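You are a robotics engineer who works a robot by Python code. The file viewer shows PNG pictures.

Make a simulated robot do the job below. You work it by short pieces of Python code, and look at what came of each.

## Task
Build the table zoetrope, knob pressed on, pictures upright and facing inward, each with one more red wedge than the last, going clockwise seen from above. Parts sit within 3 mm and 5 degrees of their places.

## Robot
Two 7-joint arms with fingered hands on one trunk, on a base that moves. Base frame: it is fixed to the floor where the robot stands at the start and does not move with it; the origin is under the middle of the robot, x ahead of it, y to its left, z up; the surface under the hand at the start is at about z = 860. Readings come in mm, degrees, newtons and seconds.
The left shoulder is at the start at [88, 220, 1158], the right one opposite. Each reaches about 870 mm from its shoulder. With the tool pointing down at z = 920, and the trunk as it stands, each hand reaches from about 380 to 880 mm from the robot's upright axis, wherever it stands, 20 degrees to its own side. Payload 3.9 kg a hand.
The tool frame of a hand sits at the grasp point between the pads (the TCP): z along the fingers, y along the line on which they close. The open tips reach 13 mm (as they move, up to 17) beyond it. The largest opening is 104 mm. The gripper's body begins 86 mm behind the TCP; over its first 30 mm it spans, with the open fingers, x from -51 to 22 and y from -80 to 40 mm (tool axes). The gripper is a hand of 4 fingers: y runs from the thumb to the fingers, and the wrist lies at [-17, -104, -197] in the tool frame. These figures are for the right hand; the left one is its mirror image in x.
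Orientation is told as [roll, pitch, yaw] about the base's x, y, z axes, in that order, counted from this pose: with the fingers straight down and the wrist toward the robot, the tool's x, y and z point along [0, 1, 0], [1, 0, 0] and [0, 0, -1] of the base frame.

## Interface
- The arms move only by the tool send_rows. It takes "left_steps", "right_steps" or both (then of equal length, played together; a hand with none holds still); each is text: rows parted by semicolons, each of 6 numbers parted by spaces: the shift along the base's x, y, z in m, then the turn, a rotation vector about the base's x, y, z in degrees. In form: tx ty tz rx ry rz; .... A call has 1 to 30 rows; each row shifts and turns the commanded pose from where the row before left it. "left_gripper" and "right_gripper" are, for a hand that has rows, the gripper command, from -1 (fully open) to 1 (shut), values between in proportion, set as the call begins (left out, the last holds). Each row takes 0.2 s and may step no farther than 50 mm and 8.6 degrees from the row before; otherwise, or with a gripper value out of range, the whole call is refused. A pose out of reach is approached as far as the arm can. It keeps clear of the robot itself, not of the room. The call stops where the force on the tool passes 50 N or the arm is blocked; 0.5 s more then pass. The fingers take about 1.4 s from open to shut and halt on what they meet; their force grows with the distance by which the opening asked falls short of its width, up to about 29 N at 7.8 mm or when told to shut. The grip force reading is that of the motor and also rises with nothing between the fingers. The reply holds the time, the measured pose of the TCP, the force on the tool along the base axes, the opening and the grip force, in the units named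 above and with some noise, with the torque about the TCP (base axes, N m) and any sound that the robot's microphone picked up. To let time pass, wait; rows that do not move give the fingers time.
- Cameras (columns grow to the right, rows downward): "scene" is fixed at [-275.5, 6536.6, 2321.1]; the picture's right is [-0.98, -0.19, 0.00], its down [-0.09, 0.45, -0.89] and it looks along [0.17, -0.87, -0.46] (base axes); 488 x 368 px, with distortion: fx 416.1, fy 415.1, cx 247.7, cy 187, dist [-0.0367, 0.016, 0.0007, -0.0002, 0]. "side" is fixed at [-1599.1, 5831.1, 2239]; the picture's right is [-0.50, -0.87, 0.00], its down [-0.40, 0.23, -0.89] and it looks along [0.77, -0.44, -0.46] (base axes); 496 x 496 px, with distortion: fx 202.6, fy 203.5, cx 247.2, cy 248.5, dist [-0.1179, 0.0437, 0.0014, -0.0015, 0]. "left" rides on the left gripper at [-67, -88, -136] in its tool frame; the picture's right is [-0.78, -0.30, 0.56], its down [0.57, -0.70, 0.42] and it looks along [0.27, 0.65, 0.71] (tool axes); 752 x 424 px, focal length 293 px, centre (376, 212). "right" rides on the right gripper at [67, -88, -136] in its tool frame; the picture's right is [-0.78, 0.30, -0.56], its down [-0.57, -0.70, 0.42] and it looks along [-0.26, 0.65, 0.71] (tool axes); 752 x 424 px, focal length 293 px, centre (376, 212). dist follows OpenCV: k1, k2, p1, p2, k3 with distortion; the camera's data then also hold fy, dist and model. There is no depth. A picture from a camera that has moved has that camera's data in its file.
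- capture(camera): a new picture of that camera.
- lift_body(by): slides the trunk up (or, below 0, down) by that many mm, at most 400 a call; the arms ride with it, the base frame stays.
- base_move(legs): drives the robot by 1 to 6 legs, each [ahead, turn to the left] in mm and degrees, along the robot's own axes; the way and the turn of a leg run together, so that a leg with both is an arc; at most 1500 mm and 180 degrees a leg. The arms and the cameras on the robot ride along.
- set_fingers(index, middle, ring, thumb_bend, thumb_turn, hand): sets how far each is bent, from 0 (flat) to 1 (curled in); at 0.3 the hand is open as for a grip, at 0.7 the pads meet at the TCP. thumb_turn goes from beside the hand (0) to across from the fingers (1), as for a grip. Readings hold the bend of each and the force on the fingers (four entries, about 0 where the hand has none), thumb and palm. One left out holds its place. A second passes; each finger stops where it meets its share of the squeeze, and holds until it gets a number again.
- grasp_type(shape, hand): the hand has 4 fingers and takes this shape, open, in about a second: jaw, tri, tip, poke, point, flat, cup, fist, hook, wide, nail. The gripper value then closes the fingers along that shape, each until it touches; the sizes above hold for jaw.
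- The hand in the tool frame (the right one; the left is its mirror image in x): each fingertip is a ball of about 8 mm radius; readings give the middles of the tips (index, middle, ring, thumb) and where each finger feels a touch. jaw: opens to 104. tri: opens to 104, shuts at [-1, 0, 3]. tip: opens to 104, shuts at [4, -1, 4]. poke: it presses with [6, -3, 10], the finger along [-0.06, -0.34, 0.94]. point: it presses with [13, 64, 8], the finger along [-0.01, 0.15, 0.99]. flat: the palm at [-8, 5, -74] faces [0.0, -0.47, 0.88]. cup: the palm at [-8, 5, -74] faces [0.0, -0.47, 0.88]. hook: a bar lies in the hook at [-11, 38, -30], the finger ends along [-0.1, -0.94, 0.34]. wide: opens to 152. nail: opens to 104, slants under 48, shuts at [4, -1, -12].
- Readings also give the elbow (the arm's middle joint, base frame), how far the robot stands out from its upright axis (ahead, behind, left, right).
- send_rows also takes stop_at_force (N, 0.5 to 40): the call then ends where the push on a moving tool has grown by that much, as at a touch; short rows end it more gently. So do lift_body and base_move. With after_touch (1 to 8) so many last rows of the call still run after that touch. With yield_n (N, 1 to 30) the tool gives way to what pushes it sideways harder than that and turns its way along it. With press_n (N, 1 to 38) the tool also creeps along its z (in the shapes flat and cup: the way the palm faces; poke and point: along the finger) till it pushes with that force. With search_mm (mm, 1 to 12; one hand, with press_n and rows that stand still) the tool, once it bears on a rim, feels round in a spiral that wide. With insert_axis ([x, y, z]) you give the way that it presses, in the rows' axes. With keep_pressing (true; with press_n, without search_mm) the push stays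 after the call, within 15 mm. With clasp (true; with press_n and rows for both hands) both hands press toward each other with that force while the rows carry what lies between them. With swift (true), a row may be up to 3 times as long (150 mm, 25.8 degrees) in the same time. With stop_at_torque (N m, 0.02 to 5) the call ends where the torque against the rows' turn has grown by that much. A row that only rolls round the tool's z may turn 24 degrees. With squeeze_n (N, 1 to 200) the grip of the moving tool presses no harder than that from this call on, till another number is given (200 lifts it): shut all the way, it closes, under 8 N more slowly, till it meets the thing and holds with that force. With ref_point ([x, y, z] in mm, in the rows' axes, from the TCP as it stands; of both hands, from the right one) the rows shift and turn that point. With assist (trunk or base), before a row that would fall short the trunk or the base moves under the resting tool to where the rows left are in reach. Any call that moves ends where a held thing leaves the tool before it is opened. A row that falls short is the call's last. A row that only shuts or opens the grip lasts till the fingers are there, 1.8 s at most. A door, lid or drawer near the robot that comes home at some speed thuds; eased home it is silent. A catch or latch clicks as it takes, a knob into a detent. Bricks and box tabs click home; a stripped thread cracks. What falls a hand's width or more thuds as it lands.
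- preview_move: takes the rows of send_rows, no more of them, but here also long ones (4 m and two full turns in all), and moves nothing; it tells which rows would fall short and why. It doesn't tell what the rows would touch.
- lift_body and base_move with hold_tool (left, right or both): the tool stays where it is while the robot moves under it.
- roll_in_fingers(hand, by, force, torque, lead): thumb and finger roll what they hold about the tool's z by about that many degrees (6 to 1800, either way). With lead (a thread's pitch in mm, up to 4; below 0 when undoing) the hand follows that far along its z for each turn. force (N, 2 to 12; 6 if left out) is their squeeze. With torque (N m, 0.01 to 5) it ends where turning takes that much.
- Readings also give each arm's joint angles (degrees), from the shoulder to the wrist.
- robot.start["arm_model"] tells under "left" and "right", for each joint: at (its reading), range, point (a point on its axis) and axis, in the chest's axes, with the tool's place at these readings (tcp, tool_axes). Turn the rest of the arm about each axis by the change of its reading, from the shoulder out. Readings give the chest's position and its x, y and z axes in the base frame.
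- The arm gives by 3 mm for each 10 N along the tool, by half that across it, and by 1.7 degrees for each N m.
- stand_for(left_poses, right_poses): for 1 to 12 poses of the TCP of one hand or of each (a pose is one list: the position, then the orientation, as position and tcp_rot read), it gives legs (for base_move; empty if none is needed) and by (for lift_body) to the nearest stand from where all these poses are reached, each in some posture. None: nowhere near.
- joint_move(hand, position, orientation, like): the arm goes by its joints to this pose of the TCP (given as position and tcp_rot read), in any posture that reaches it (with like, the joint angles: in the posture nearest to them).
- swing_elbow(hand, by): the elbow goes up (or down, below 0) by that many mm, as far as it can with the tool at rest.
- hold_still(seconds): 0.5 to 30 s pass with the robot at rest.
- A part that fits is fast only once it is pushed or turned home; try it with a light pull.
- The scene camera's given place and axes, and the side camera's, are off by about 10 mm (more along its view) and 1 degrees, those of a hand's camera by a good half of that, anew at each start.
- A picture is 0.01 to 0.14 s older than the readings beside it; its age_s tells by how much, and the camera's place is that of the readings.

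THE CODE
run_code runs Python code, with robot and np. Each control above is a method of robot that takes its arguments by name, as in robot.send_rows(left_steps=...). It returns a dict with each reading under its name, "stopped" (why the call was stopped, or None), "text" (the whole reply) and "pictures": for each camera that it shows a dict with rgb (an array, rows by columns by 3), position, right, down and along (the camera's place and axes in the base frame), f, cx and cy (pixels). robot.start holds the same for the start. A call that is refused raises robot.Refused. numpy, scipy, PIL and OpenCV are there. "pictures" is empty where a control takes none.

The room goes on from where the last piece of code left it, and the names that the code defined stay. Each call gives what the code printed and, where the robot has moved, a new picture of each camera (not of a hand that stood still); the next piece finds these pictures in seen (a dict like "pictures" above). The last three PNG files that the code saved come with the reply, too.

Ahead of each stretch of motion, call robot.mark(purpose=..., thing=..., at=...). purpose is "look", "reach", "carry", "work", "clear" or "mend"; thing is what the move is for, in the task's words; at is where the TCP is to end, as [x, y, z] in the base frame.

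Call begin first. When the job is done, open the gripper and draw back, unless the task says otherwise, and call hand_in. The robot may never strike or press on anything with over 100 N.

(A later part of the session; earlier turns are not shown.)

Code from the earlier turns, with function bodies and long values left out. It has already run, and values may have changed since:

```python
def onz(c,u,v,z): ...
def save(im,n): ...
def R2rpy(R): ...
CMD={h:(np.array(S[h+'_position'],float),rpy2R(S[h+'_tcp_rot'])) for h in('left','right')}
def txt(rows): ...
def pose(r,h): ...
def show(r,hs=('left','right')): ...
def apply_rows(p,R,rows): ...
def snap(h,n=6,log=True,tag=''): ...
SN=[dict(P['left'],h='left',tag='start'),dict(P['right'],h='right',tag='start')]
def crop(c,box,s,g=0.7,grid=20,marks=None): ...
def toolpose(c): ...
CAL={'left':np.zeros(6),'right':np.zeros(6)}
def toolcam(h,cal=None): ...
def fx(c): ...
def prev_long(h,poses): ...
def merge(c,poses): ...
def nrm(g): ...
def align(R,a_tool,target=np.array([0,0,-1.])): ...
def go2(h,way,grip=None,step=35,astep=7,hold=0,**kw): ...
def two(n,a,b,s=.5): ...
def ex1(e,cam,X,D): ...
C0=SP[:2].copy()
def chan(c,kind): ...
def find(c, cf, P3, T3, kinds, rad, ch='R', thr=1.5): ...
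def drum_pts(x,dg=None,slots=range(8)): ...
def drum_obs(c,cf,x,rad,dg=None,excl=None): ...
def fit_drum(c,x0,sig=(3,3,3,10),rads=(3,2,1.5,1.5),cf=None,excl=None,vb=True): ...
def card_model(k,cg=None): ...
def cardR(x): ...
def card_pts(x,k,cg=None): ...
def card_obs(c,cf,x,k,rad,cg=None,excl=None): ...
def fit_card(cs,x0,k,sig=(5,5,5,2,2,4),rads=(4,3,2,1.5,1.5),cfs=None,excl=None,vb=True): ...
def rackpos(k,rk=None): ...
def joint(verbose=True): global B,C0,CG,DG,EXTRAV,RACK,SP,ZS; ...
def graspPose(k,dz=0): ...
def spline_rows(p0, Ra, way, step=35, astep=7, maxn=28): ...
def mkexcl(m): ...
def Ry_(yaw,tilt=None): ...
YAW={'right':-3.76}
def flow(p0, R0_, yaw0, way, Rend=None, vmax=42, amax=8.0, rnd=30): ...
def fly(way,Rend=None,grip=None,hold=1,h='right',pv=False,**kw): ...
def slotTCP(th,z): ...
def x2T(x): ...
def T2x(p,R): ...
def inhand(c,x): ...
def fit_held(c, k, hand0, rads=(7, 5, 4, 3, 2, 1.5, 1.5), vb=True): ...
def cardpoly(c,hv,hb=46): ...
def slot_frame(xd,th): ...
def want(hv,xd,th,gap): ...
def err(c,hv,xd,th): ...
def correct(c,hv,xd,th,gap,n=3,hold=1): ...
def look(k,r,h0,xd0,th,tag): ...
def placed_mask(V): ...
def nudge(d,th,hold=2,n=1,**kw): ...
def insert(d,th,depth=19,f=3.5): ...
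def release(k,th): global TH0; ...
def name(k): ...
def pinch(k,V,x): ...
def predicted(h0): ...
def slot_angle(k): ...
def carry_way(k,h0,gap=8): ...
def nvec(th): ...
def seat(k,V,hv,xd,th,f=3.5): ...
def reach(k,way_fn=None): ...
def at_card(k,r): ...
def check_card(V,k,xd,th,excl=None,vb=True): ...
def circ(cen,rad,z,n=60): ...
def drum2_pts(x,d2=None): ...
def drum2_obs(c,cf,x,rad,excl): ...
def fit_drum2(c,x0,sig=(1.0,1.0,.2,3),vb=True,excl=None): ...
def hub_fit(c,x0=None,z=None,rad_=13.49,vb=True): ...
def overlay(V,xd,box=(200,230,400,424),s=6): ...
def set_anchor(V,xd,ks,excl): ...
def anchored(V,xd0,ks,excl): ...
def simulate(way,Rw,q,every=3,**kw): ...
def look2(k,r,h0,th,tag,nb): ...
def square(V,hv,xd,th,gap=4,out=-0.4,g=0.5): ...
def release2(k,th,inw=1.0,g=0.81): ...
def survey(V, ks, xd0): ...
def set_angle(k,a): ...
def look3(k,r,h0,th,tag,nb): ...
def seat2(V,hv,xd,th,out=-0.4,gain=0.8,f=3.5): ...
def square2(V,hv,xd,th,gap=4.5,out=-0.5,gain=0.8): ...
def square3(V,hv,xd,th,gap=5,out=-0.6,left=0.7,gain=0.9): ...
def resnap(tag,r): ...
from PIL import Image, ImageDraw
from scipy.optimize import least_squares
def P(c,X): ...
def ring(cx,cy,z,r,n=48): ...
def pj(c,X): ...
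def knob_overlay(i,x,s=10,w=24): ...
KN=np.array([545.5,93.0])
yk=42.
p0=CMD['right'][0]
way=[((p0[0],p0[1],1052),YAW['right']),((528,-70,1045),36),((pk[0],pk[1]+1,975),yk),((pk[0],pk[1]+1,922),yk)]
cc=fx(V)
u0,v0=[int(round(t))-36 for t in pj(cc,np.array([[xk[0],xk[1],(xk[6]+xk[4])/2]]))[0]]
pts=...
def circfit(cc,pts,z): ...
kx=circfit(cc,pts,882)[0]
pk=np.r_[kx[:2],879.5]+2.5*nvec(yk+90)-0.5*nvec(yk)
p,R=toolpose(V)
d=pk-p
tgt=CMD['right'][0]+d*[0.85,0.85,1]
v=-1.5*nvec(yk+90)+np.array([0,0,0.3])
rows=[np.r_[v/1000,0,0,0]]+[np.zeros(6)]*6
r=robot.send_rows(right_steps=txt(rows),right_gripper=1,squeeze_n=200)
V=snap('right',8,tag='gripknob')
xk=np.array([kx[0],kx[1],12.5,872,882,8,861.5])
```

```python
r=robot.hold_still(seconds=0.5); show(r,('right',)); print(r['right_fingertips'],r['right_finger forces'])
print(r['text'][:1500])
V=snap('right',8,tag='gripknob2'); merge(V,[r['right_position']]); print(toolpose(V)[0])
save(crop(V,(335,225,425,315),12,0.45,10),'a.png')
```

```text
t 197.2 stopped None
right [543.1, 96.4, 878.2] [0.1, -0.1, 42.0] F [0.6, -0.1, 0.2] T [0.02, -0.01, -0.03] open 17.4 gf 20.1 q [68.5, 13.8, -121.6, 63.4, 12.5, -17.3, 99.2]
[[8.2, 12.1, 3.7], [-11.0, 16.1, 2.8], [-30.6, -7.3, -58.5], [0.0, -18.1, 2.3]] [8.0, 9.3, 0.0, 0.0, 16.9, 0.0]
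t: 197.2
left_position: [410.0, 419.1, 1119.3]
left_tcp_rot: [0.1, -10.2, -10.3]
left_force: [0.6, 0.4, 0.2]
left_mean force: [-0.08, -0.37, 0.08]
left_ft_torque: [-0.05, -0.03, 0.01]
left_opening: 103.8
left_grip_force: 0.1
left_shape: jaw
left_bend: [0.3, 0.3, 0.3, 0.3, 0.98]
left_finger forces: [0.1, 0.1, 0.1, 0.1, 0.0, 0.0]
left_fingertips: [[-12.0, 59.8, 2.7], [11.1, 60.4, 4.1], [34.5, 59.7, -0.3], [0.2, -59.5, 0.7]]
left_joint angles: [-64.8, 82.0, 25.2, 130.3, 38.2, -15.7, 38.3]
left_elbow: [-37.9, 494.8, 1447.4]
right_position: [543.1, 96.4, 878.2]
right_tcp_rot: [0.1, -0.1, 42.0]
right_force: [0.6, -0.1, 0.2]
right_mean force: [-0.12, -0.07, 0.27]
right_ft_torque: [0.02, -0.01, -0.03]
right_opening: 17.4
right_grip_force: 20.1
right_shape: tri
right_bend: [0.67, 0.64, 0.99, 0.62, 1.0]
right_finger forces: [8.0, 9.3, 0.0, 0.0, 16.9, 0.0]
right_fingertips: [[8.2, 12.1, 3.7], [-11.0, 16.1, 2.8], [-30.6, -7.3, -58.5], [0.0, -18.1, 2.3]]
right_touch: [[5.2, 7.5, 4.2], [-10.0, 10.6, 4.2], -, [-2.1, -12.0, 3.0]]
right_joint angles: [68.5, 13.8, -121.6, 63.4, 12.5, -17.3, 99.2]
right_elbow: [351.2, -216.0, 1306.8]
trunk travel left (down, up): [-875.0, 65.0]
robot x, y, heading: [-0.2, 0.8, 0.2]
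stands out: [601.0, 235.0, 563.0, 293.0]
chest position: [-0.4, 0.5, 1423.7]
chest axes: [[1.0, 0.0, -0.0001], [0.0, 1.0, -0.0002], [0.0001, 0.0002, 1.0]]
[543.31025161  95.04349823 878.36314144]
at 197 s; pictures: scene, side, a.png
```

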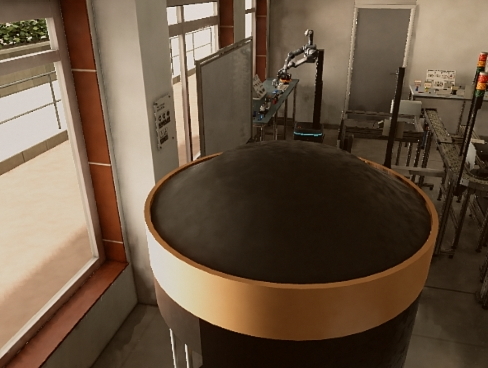

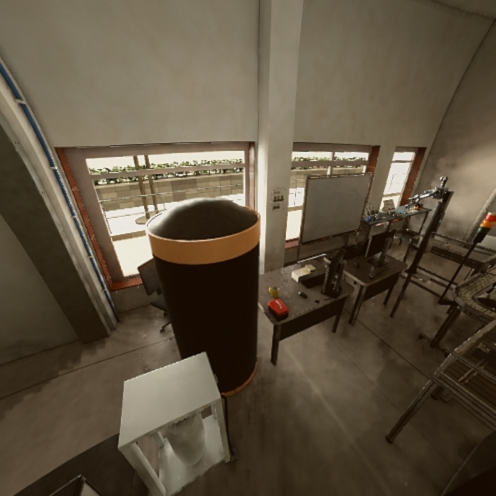

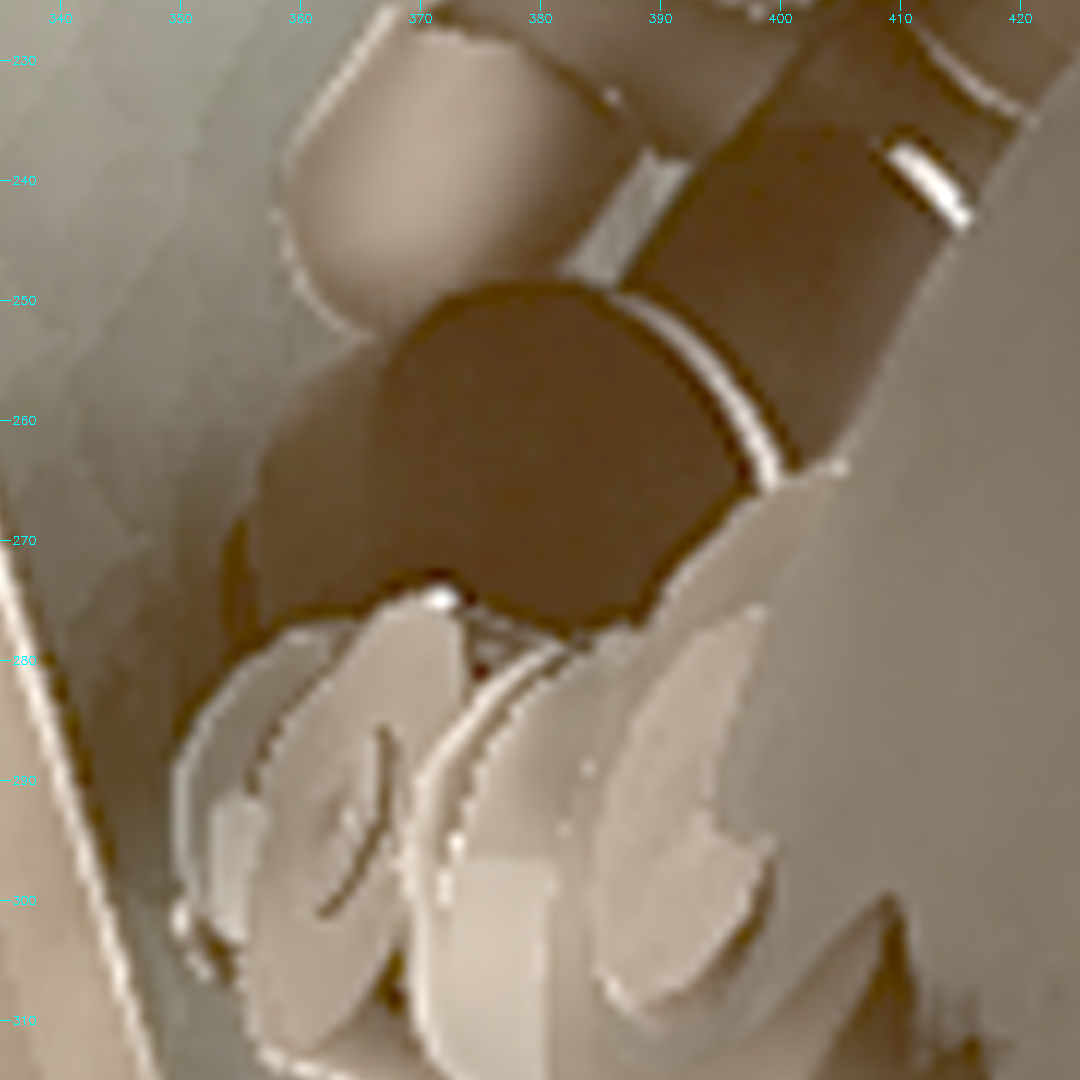

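```python
T3=np.array([[5.2,7.5],[-10.0,10.6],[-2.1,-12.0]])
s=least_squares(lambda x:np.linalg.norm(T3-x[:2],axis=1)-x[2],[0,0,12]); print('touch circle',s.x)
cc=fx(V); p,R=toolpose(V)
pts=np.array([(372,420),(378,365),(405,328),(450,295),(520,279),(580,283),(640,298),(700,345),(750,410),(782,480)])/12-.5+[335,225]
for z in (881,882,883):
    x,sd=circfit(cc,pts,z); print(z,x,sd,R.T@(np.r_[x[:2],z]-p))
X=np.array([onz(cc,u,v,882) for u,v in pts])[:,:2]; s=least_squares(lambda x:np.linalg.norm(X-x,axis=1)-12.6,X.mean(0)); print(s.x,s.fun.round(2),R.T@(np.r_[s.x,882]-p))
xk=np.array([s.x[0],s.x[1],12.6,872,882,8,861.5]); save(knob_overlay(V,xk,12,40),'a.png')
KT=R.T@(np.r_[s.x,882]-p)   # top centre of knob in tool
```

```text
touch circle [-4.26094254 -0.07462151 12.11958435]
881 [543.69152737  91.29749975  13.02625841] 0.23036460923782145 [-3.03581918 -2.22026855 -2.64293556]
882 [542.85670498  91.24091759  12.92655762] 0.22860143722613352 [-2.5183229  -2.87520913 -3.64462433]
883 [542.02188258  91.18433542  12.82685682] 0.2268382652144343 [-2.00082662 -3.53014972 -4.64631311]
[543.00069209  91.63288396] [-0.16  0.45  0.27  0.   -0.38 -0.36  0.15  0.15  0.14  0.12] [-2.32386743 -2.50567426 -3.64363743]
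at 197 s; pictures: a.png
```

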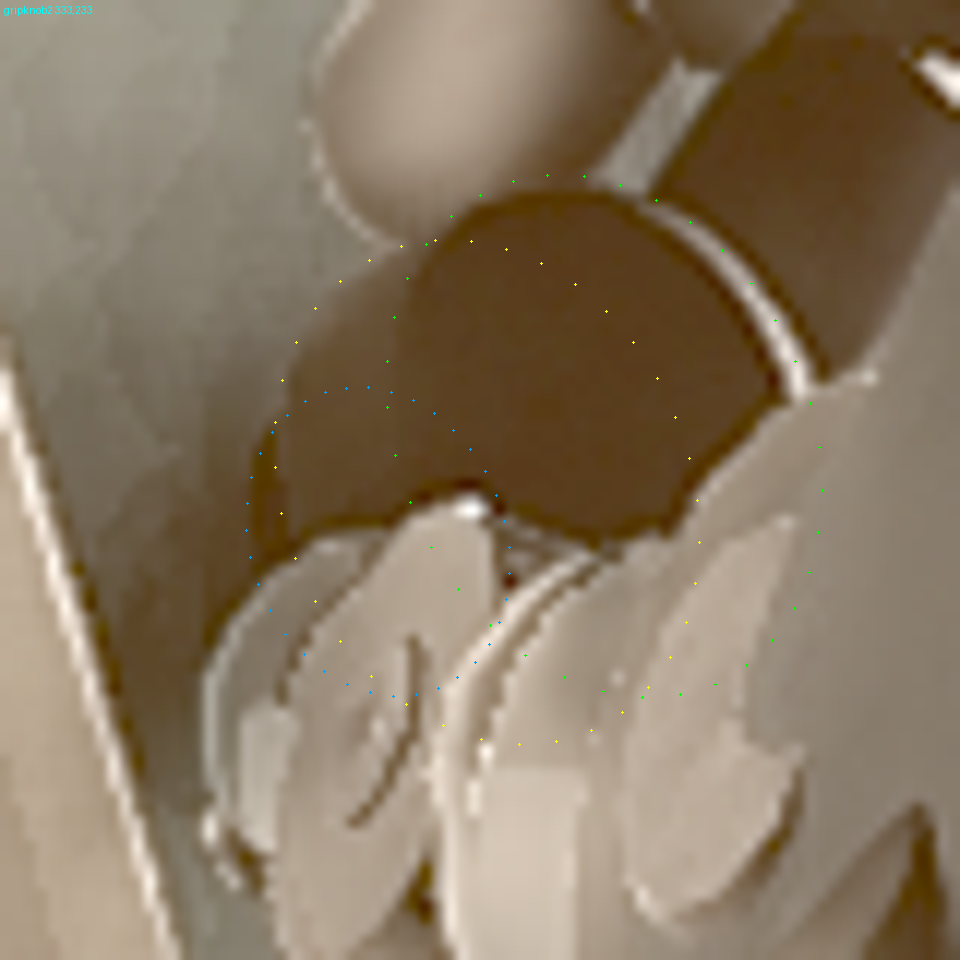

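```python
def tipover(V,tips,box,s=8,rad=8):
    cc=fx(V); p,R=toolpose(V); im=np.asarray(V['rgb']).astype(float)[box[1]:box[3],box[0]:box[2]]
    t=Image.fromarray((np.clip(im/255,0,1)**0.45*255).astype(np.uint8)).resize(((box[2]-box[0])*s,(box[3]-box[1])*s),Image.BICUBIC); d=ImageDraw.Draw(t)
    for q in tips:
        X=p+R@np.array(q); w=X-cc['position']; w/=np.linalg.norm(w); a=np.cross(w,[0,0,1]); a/=np.linalg.norm(a); b=np.cross(w,a)
        for an in np.linspace(0,2*np.pi,40):
            uv=pj(cc,(X+rad*(a*np.cos(an)+b*np.sin(an)))[None])[0]; x,y=(uv-box[:2]+.5)*s; d.ellipse([x-1,y-1,x+1,y+1],fill=(0,255,0))
    return np.array(t)
Va=[c for c in SN if c.get('tag')=='atknob'][-1]; Vo=[c for c in SN if c.get('tag')=='overknob'][-1]
save(tipover(Vo,[[9.4,29.8,3.6],[-11.1,30.7,3.2],[0.1,-31.8,2.9]],np.array([325,190,445,345]),7),'a.png')
print(CAL)
print(toolcam('right'))
```

```text
{'left': array([-0.56309319, -1.0305735 ,  3.43507782, -0.03800041, -0.22324901, -0.24294793]), 'right': array([ 0.78417786,  2.7330005 ,  2.46146245, -0.60906763,  0.12856994, -0.42762188])}
{'position': array([  64.57688564,  -87.79055357, -133.51708853]), 'right': array([-0.77172746,  0.29925076, -0.56114677]), 'down': array([-0.5745306 , -0.70639595,  0.41342395]), 'along': array([-0.27267438,  0.6414466 ,  0.71707387]), 'f': 292.7, 'cx': 376.0, 'cy': 212.0, 'h': 'right'}
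at 197 s; pictures: a.png
```

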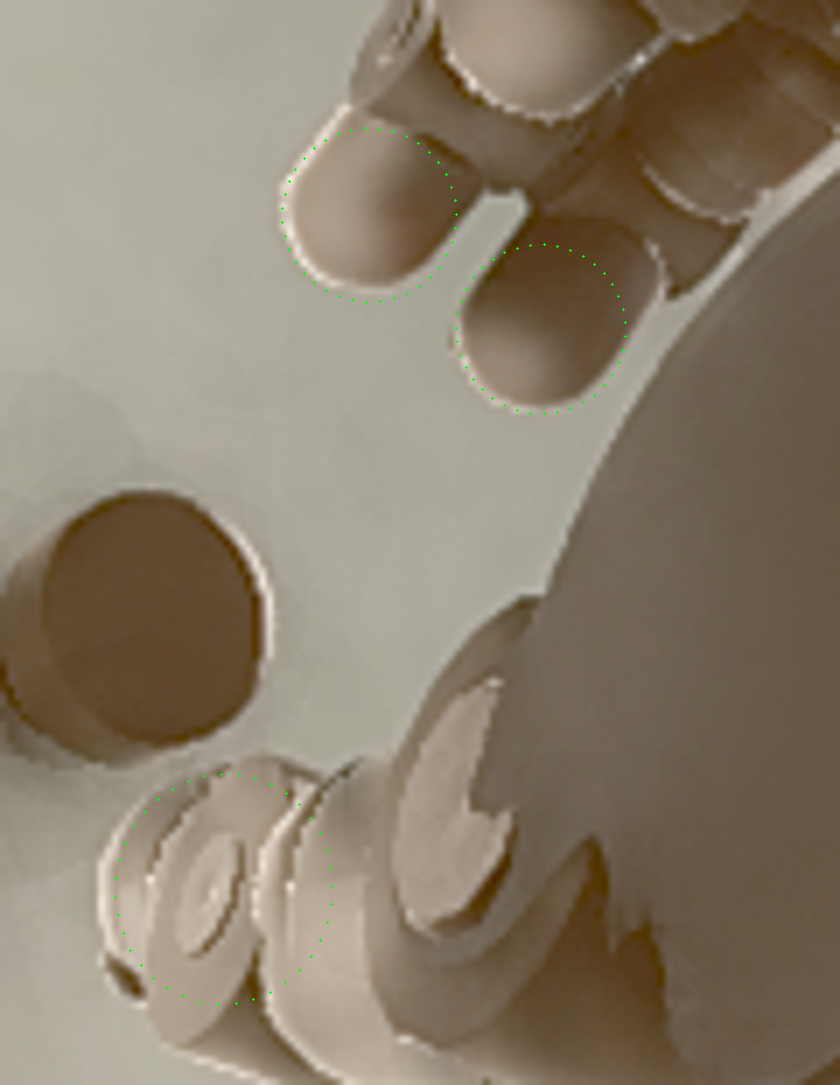

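```python
KT=np.array([-3.8,-0.8]); yd=-13.
pd=np.r_[C0[:2],0]-KT[0]*nvec(yd+90)-KT[1]*nvec(yd); print(pd)
p0=CMD['right'][0]
way=[((p0[0],p0[1],965),yk),((505,-60,1058),20),((pd[0],pd[1],1062),yd),((pd[0],pd[1],993),yd)]
fly(way,pv=True,vmax=38)
rows=flow(*CMD['right'],YAW['right'],way,None,vmax=38); q=p0.copy()
for w in rows: q=q+w[:3]*1000; print(q.round(),round(np.linalg.norm(q[:2]-C0[:2])),end=' | ')
robot.mark(purpose='carry',thing='knob',at=[float(round(pd[0])),float(round(pd[1])),981.0])
r=fly(way,hold=2,vmax=38)
print(r['right_fingertips'],r['right_touch'])
V=snap('right',10,tag='hoverknob'); merge(V,[r['right_position']]); print(toolpose(V)[0])
save(crop(V,(300,220,440,340),8,0.5,10),'a.png')
```

```text
[ 432.99086068 -245.26297455    0.        ]
18 rows: every row is in reach
[545.  97. 891.] 364 | [545.  97. 912.] 364 | [544.  97. 944.] 363 | [540.  79. 975.] 346 | [532.  49. 994.] 314 | [ 525.   18. 1012.] 283 | [ 517.  -13. 1030.] 251 | [ 509.  -44. 1048.] 219 | [ 498.  -77. 1058.] 184 | [ 485. -111. 1059.] 148 | [ 472. -145. 1060.] 111 | [ 459. -179. 1061.] 75 | [ 445. -213. 1061.] 38 | [ 434. -242. 1047.] 7 | [ 433. -245. 1018.] 4 | [ 433. -245. 1000.] 4 | [ 433. -245.  993.] 4 | t 201.2 stopped None
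right [434.3, -248.4, 990.4] [0.1, -0.1, -13.0] F [-0.5, 0.7, 0.7] T [-0.01, -0.03, -0.01] open 14.4 gf 19.9 q [65.9, 78.2, -122.9, 126.7, -1.7, -55.8, 126.7]
cmd [ 433.  -245.3  993. ] [  0.   0. -13.] [8.3, 10.5, 0.1, 0.1, 16.5, 0.1]
[[7.4, 11.8, 3.7], [-10.8, 14.9, 3.6], [-29.9, -5.2, -64.2], [1.4, -18.0, 3.4]] [[4.1, 9.3, 4.3], [-9.9, 10.7, 3.8], None, [-0.9, -11.5, 3.3]]
[ 433.59155907 -249.19975393  990.36240115]
at 201 s; pictures: scene, right, side, a.png
```

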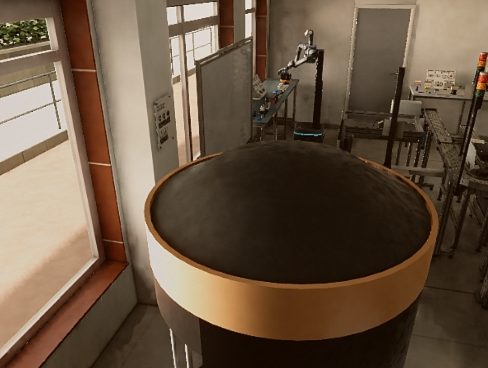

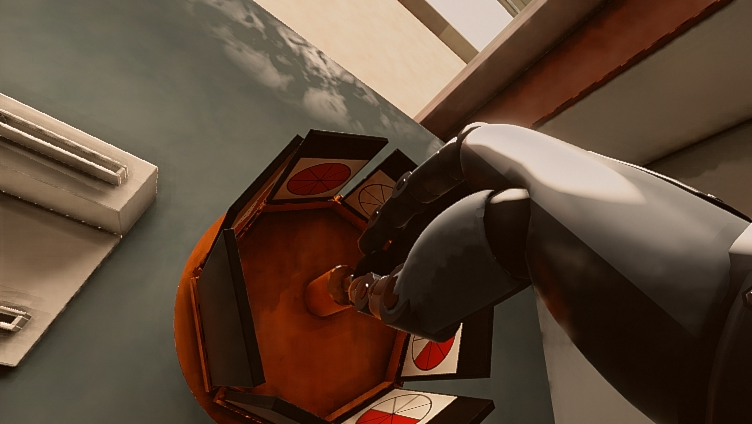

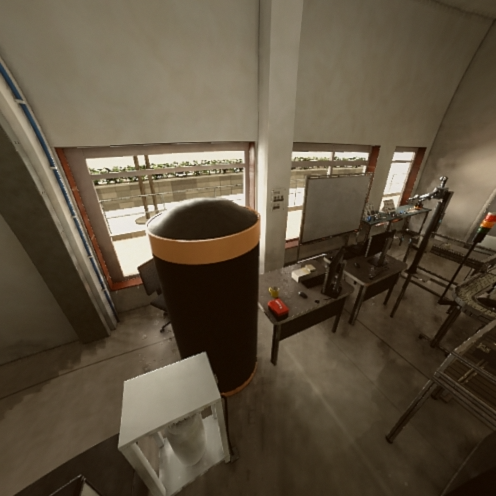

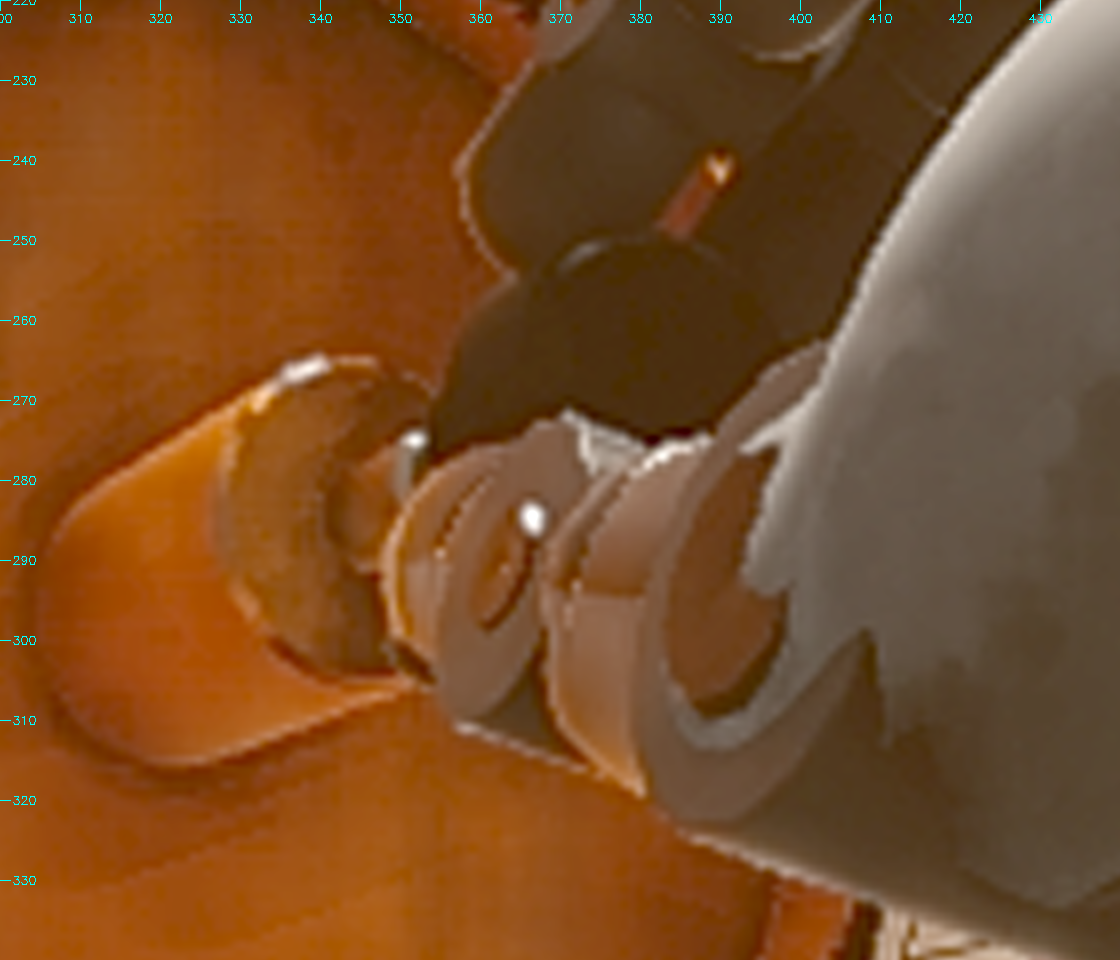

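```python
cc=fx(V); p,R=toolpose(V)
TT=[];FT=[]
for i in range(12):
    q=robot.capture(camera='right')
    if 'right_touch' in q: TT.append([q['right_touch'][j] for j in (0,1,3)]); FT.append([q['right_fingertips'][j] for j in (0,1,3)])
print(len(TT))
if TT:
    T3=np.mean(TT,0); print(T3.round(2),np.std(TT,0).round(2),np.mean(FT,0).round(2))
else: T3=np.array([r['right_touch'][j] for j in (0,1,3)])
s=least_squares(lambda x:np.linalg.norm(T3[:,:2]-x[:2],axis=1)-x[2],[0,0,12]); print('touch circle',s.x)
hp=np.array([(430,392),(385,362),(340,357),(290,375),(250,405),(225,455),(217,520),(235,590),(275,645),(330,682),(380,686)])/8+[300,220]-.5
for z in (950.5,951.5,952.5): print(z,circfit(cc,hp,z))
def multi_overlay(V,rings,box,s=8,g=.5):
    cc=fx(V); im=np.asarray(V['rgb']).astype(float)[box[1]:box[3],box[0]:box[2]]
    t=Image.fromarray((np.clip(im/255,0,1)**g*255).astype(np.uint8)).resize(((box[2]-box[0])*s,(box[3]-box[1])*s),Image.BICUBIC); d=ImageDraw.Draw(t)
    for X,col in rings:
        for uv in pj(cc,X):
            x,y=(uv-np.array(box[:2])+.5)*s; d.ellipse([x-1,y-1,x+1,y+1],fill=col)
    return np.array(t)
hx=circfit(cc,hp,951.5)[0]
def krings(V,kt,zt=-1.7):
    p,R=toolpose(V); return [((R@ring(kt[0],kt[1],zt+dz,rr).T).T+p,col) for dz,rr,col in [(0,12.8,(0,255,0)),(10,12.8,(255,255,0)),(20,8,(0,160,255))]]
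save(multi_overlay(V,[(ring(hx[0],hx[1],951.5,hx[2]),(0,255,255)),(ring(hx[0],hx[1],951.5,4),(0,255,255)),(ring(hx[0],hx[1],963,4),(255,0,255))]+krings(V,KT),(300,230,420,325),10),'a.png')
```

```text
0
touch circle [-3.87830986  0.21690141 12.08950405]
950.5 (array([ 431.55962941, -250.05873729,   13.78202451]), np.float64(0.16431862223024524))
951.5 (array([ 431.16017021, -249.57523498,   13.70243285]), np.float64(0.16336967668528588))
952.5 (array([ 430.760711  , -249.09173267,   13.6228412 ]), np.float64(0.162420731140318))
at 201 s; pictures: a.png
```

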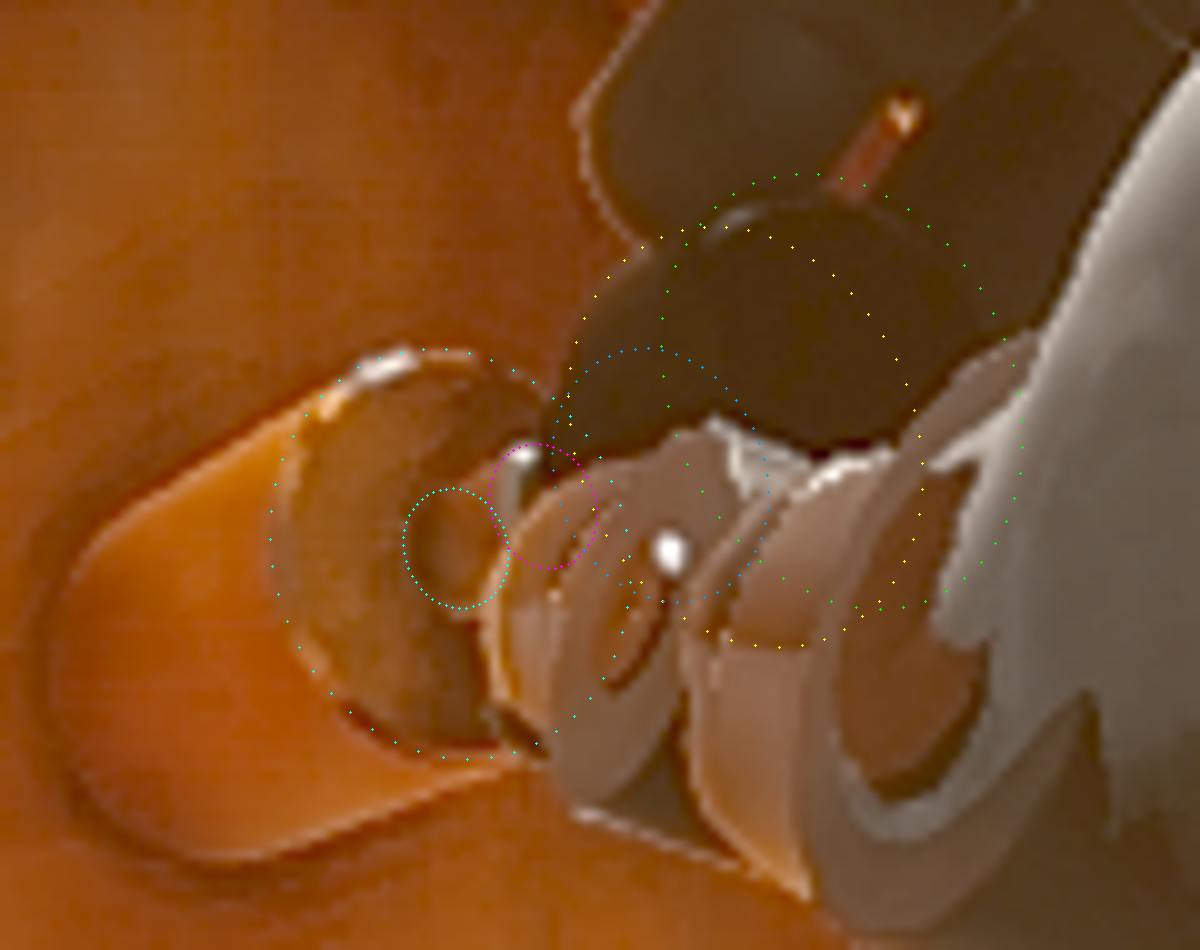

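```python
KT=np.array([-4.3,-1.2])
def kstate(V,hubxy):
    p,R=toolpose(V); kb=p+R@np.r_[KT,18.3]; print('TCP',p.round(2),'knob bottom',kb.round(2),'off',(kb[:2]-hubxy).round(2),'rpy',R2rpy(R).round(2)); return kb[:2]-hubxy
off=kstate(V,hx[:2])
rows=[np.r_[-off*0.7/2000,-0.002,0,0,0]]*2+[np.zeros(6)]*2
r=robot.send_rows(right_steps=txt(rows),stop_at_force=3); CMD['right']=apply_rows(*CMD['right'],rows); show(r,('right',)); print(r['right_touch'])
V=snap('right',10,tag='hoverknob2'); merge(V,[r['right_position']]); off=kstate(V,hx[:2])
save(multi_overlay(V,[(ring(hx[0],hx[1],951.5,hx[2]),(0,255,255)),(ring(hx[0],hx[1],951.5,4),(0,255,255)),(ring(hx[0],hx[1],963,4),(255,0,255))]+krings(V,KT),(300,230,420,325),10),'a.png')
```

```text
TCP [ 433.59 -249.2   990.36] knob bottom [ 431.47 -253.16  972.07] off [ 0.31 -3.58] rpy [ -0.09  -0.08 -12.95]
t 202.3 stopped None
right [432.5, -246.9, 987.6] [0.0, -0.1, -13.0] F [0.6, 0.3, 0.0] T [0.03, 0.02, -0.02] open 14.4 gf 20.3 q [65.3, 77.5, -122.7, 126.2, -2.0, -56.1, 127.2]
[[4.1, 9.0, 3.5], [-10.3, 10.2, 4.1], None, [-0.9, -11.3, 3.0]]
TCP [ 432.28 -246.98  987.46] knob bottom [ 430.16 -250.97  969.17] off [-1.   -1.39] rpy [ -0.19  -0.06 -12.91]
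at 202 s; pictures: scene, right, side, a.png
```

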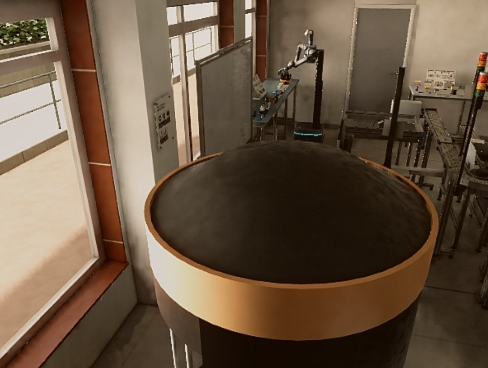

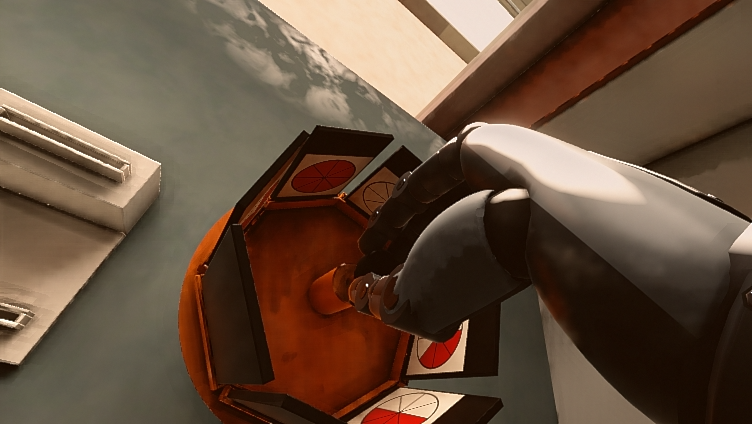

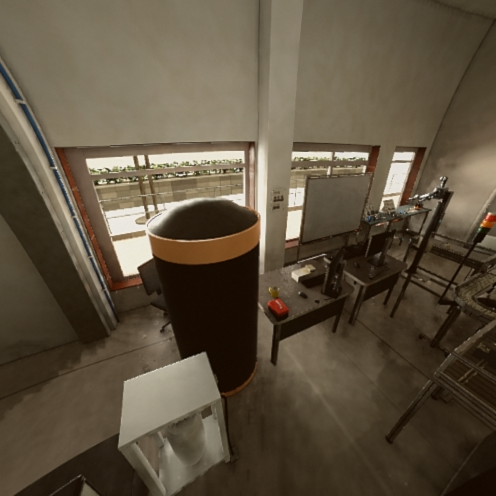

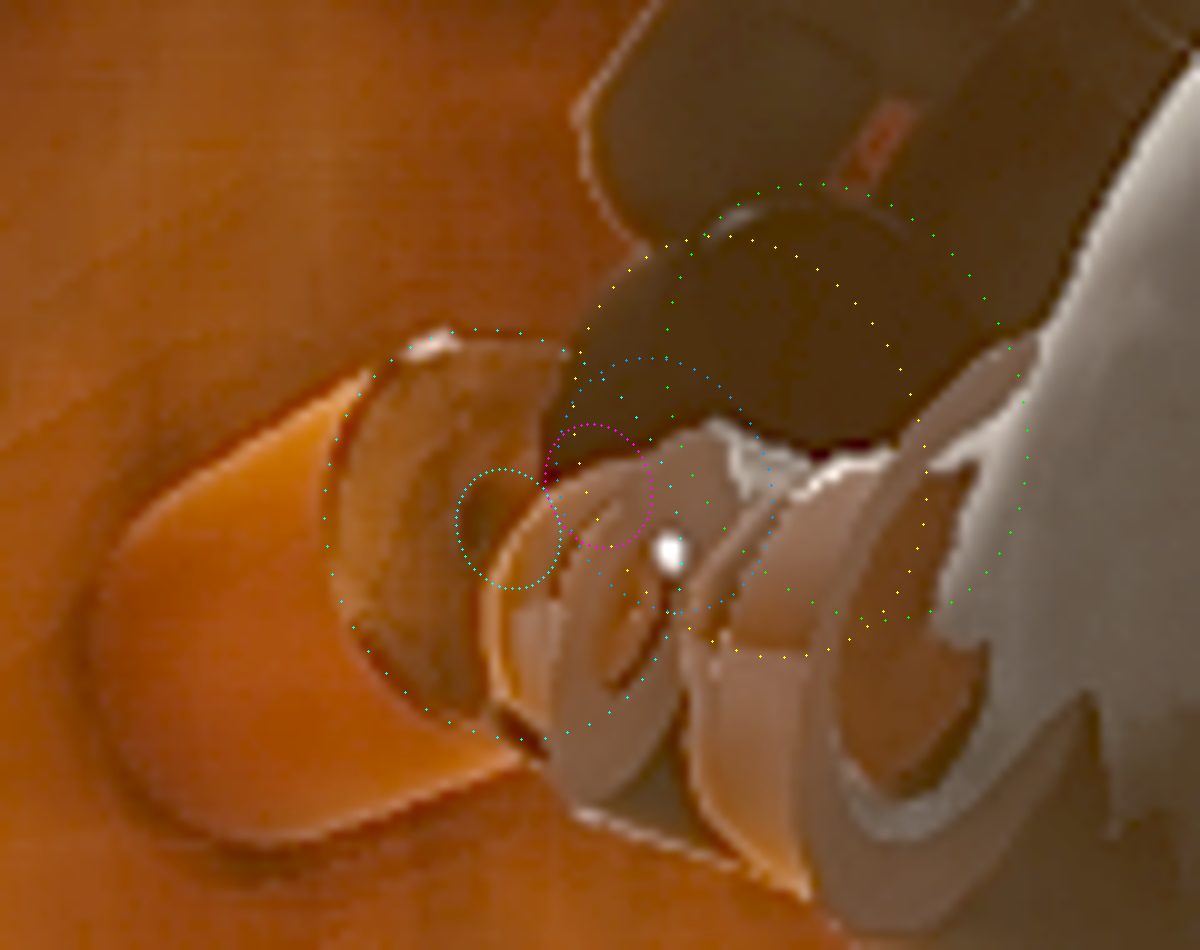

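```python
rows=[np.r_[0.00025,0.00045,-0.001,0,0,0]]*2+[np.array([0,0,-.0015,0,0,0])]*12
r=robot.send_rows(right_steps=txt(rows),stop_at_force=3); show(r,('right',)); print(r['right_touch'],r['right_finger forces'],[l for l in r['text'].split('\n') if 'sound' in l or 'click' in l])
pa,Ra=apply_rows(*CMD['right'],rows)
if r['stopped']: pa[2]=r['right_position'][2]
CMD['right']=(pa,Ra)
V=snap('right',10,tag='touchknob'); merge(V,[r['right_position']]); off=kstate(V,hx[:2])
save(multi_overlay(V,[(ring(hx[0],hx[1],951.5,hx[2]),(0,255,255)),(ring(hx[0],hx[1],951.5,4),(0,255,255)),(ring(hx[0],hx[1],963,4),(255,0,255))]+krings(V,KT),(300,230,420,325),10),'a.png')
```

```text
t 204.3 stopped stopped in row 8 (right hand): the force on the tool changed by as much as was asked; the commanded pose now lies on the row's line, as far along as the tool got
right [431.7, -244.3, 981.6] [0.0, -0.1, -13.0] F [1.1, 0.1, 0.8] T [-0.02, 0.0, -0.03] open 14.1 gf 27.6 q [65.2, 76.0, -123.3, 125.1, -2.5, -56.2, 128.4]
[[4.5, 7.5, 4.3], [-9.7, 10.1, 2.8], None, [-2.1, -11.2, 2.9]] [9.5, 16.3, 0.1, 0.1, 23.4, 0.1] []
TCP [ 431.73 -244.52  981.12] knob bottom [ 429.59 -248.48  962.83] off [-1.57  1.09] rpy [ -0.13   0.01 -12.96]
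at 204 s; pictures: scene, right, side, a.png
```

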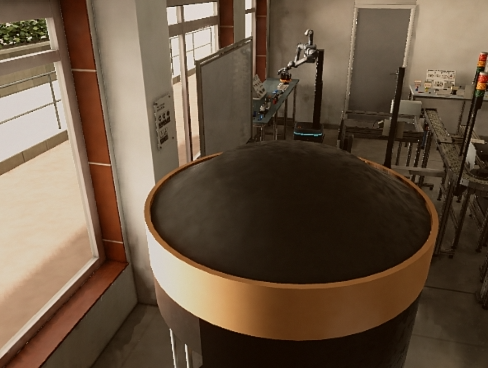

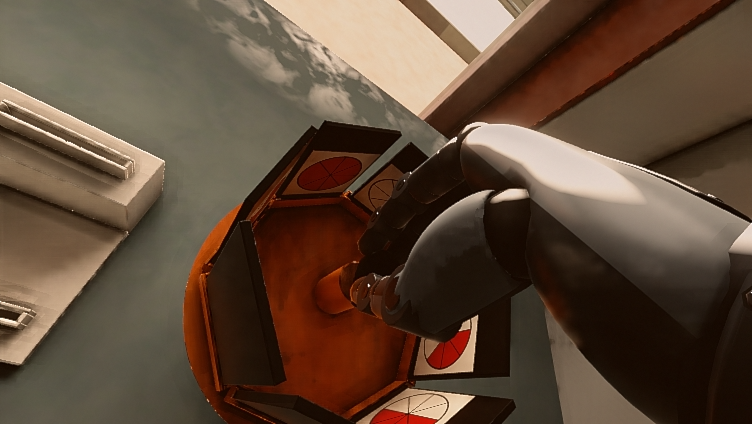

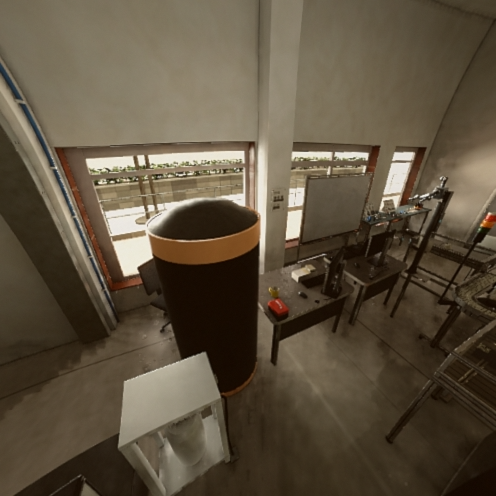

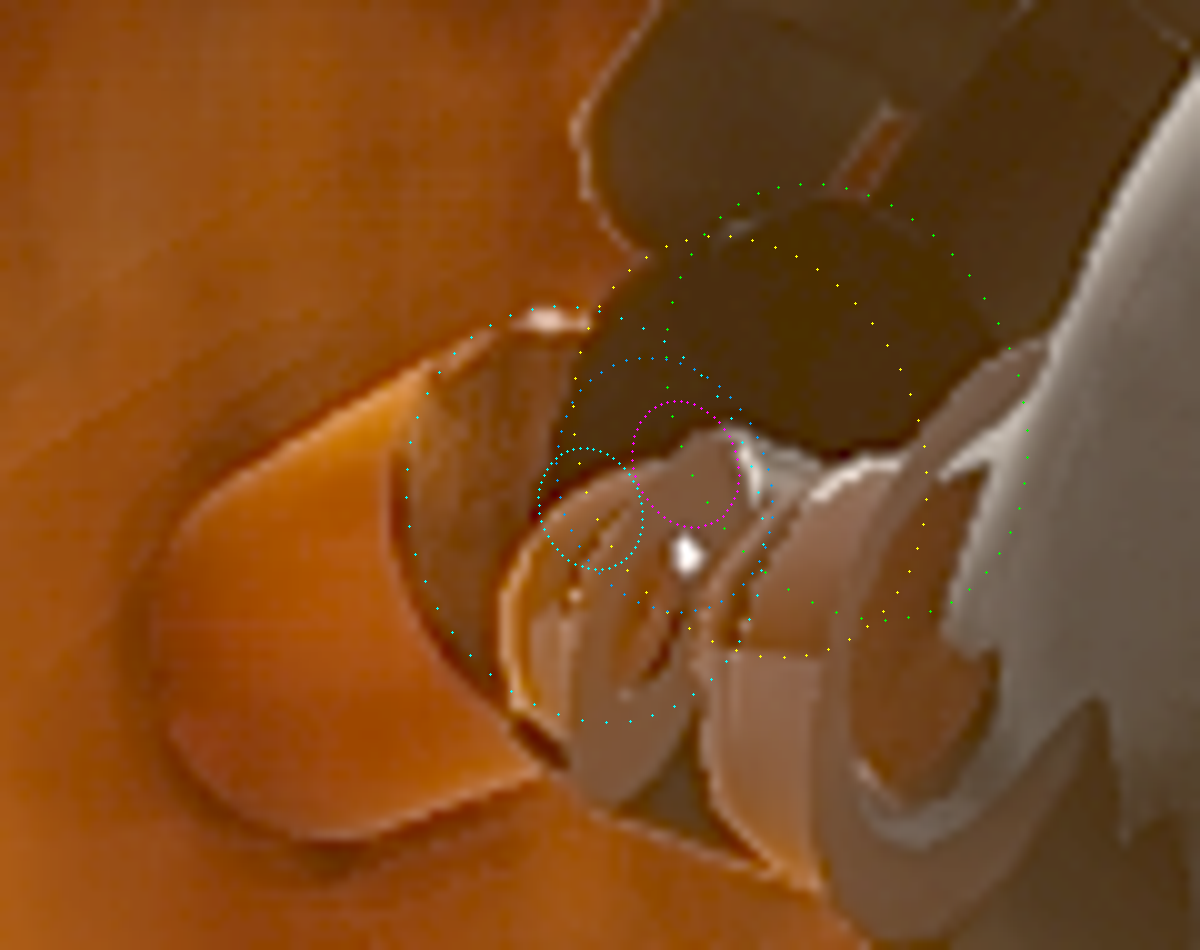

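```python
robot.mark(purpose='work',thing='knob',at=[433.0,-245.0,971.0])
r=robot.send_rows(right_steps='; '.join(['0 0 0 0 0 0']*3),press_n=25,search_mm=3)
show(r,('right',)); print(r['right_touch'],r['right_finger forces']); print([l for l in r['text'].split('\n') if not l.startswith('left_')])
V=snap('right',10,tag='pressknob'); merge(V,[r['right_position']]); off=kstate(V,hx[:2])
save(multi_overlay(V,[(ring(hx[0],hx[1],951.5,hx[2]),(0,255,255)),(ring(hx[0],hx[1],951.5,4),(0,255,255)),(ring(hx[0],hx[1],963,4),(255,0,255))]+krings(V,KT),(300,230,420,325),10),'a.png')
```

```text
t 207.6 stopped stopped in row 3 (right hand): it sank and bears again, or is held from two sides; the commanded pose is now the measured one
right [432.8, -243.0, 971.0] [-0.7, -0.2, -13.2] F [-3.5, -0.7, 6.2] T [-0.06, 0.0, -0.04] open 15.0 gf 29.1 q [63.7, 74.0, -122.3, 123.2, -2.0, -56.9, 128.2]
heard snap
[[5.1, 6.9, 3.6], [-10.5, 11.6, 3.0], None, [-2.6, -12.3, 2.3]] [10.7, 16.5, 0.0, 0.0, 27.1, 0.0]
['t: 207.6', 'right_position: [432.8, -243.0, 971.0]', 'right_tcp_rot: [-0.7, -0.2, -13.2]', 'right_force: [-3.5, -0.7, 6.2]', 'right_mean force: [0.97, 0.04, 8.43]', 'right_ft_torque: [-0.06, 0.0, -0.04]', 'right_opening: 15.0', 'right_grip_force: 29.1', 'right_shape: tri', 'right_bend: [0.7, 0.65, 1.0, 0.61, 1.0]', 'right_finger forces: [10.7, 16.5, 0.0, 0.0, 27.1, 0.0]', 'right_fingertips: [[7.5, 10.1, 3.0], [-11.1, 16.1, 2.4], [-29.9, -5.2, -64.2], [-0.7, -17.0, 1.8]]', 'right_touch: [[5.1, 6.9, 3.6], [-10.5, 11.6, 3.0], -, [-2.6, -12.3, 2.3]]', 'right_joint angles: [63.7, 74.0, -122.3, 123.2, -2.0, -56.9, 128.2]', 'right_elbow: [243.4, -468.2, 1415.0]', "right joints allow a turn about the tool's z of: [90.0, -360.0]", 'the right tool went since the first touch: [0.9, 0.5, -1.6]', 'trunk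 travel left (down, up): [-875.0, 65.0]', 'robot x, y, heading: [-0.2, 0.8, 0.2]', 'stands out: [488.0, 235.0, 562.0, 546.0]', 'chest position: [-2.3, -0.2, 1421.5]', 'chest axes: [[1.0, -0.0001, 0.0011], [0.0001, 1.0, 0.0002], [-0.0011, -0.0002, 1.0]]', 'heard: snap', 'stopped in row 3 (right hand): it sank and bears again, or is held from two sides; the commanded pose is now the measured one']
TCP [ 432.67 -243.22  971.24] knob bottom [ 430.5  -247.38  953.  ] off [-0.66  2.19] rpy [ -0.77  -0.1  -13.18]
at 208 s; pictures: scene, right, side, a.png
```

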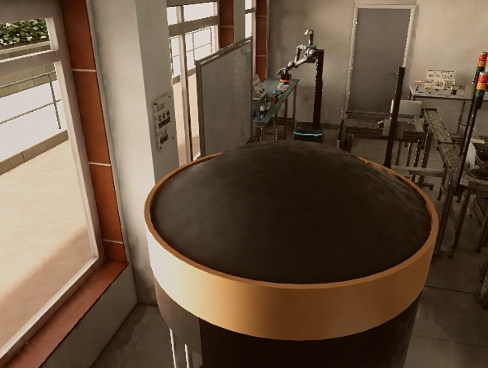

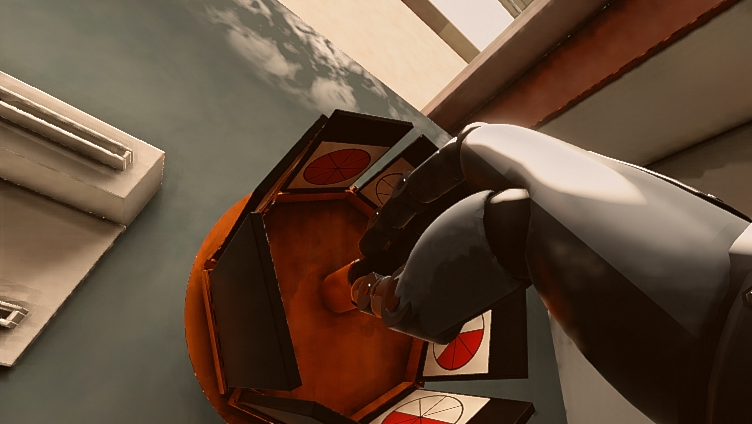

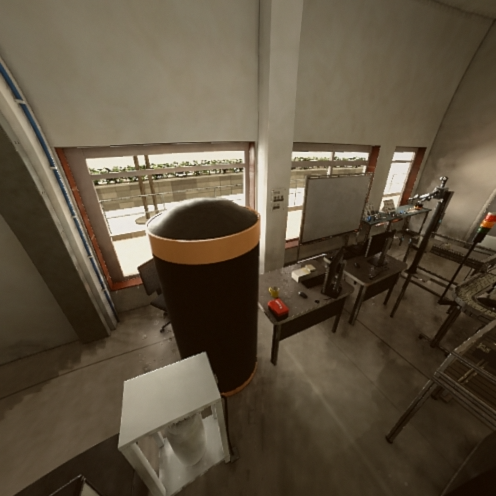

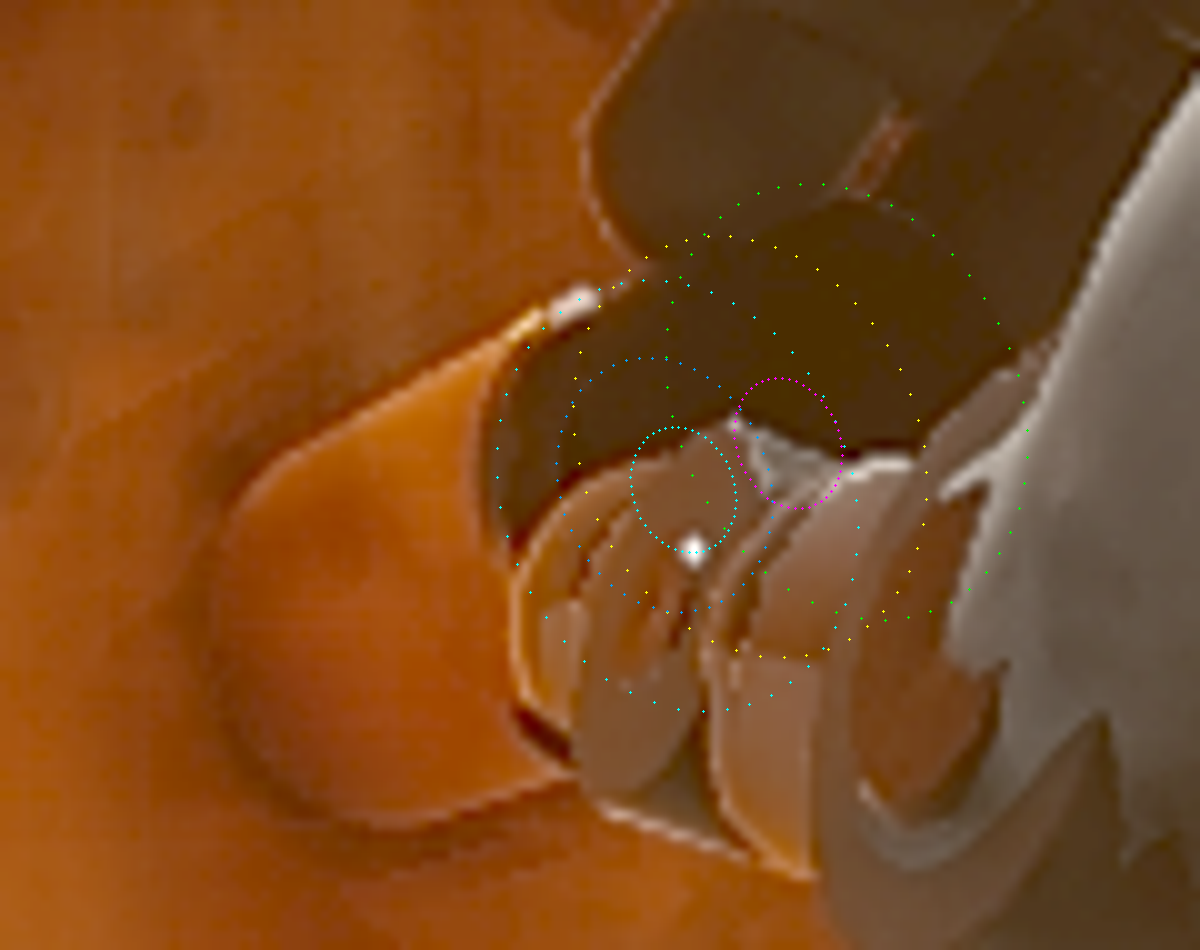

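```python
CMD['right']=pose(r,'right')
rows=[np.array([-0.0001,0,0.0004,0,0,0])]*3+[np.zeros(6)]*3
r=robot.send_rows(right_steps=txt(rows)); CMD['right']=apply_rows(*CMD['right'],rows); show(r,('right',)); print(r.get('right_mean force'),r['right_finger forces'],r['right_touch'])
```

```text
t 208.8 stopped None
right [432.8, -242.9, 971.1] [-0.8, -0.1, -13.1] F [-3.0, -0.2, 3.9] T [-0.06, -0.04, -0.03] open 15.0 gf 28.8 q [63.7, 74.1, -122.3, 123.2, -2.0, -56.9, 128.2]
[-3.41, -0.54, 4.44] [10.2, 16.3, 0.0, 0.1, 26.6, 0.0] [[4.5, 7.3, 2.6], [-9.9, 10.6, 3.0], None, [-2.4, -11.8, 3.1]]
at 209 s; pictures: scene, side
```

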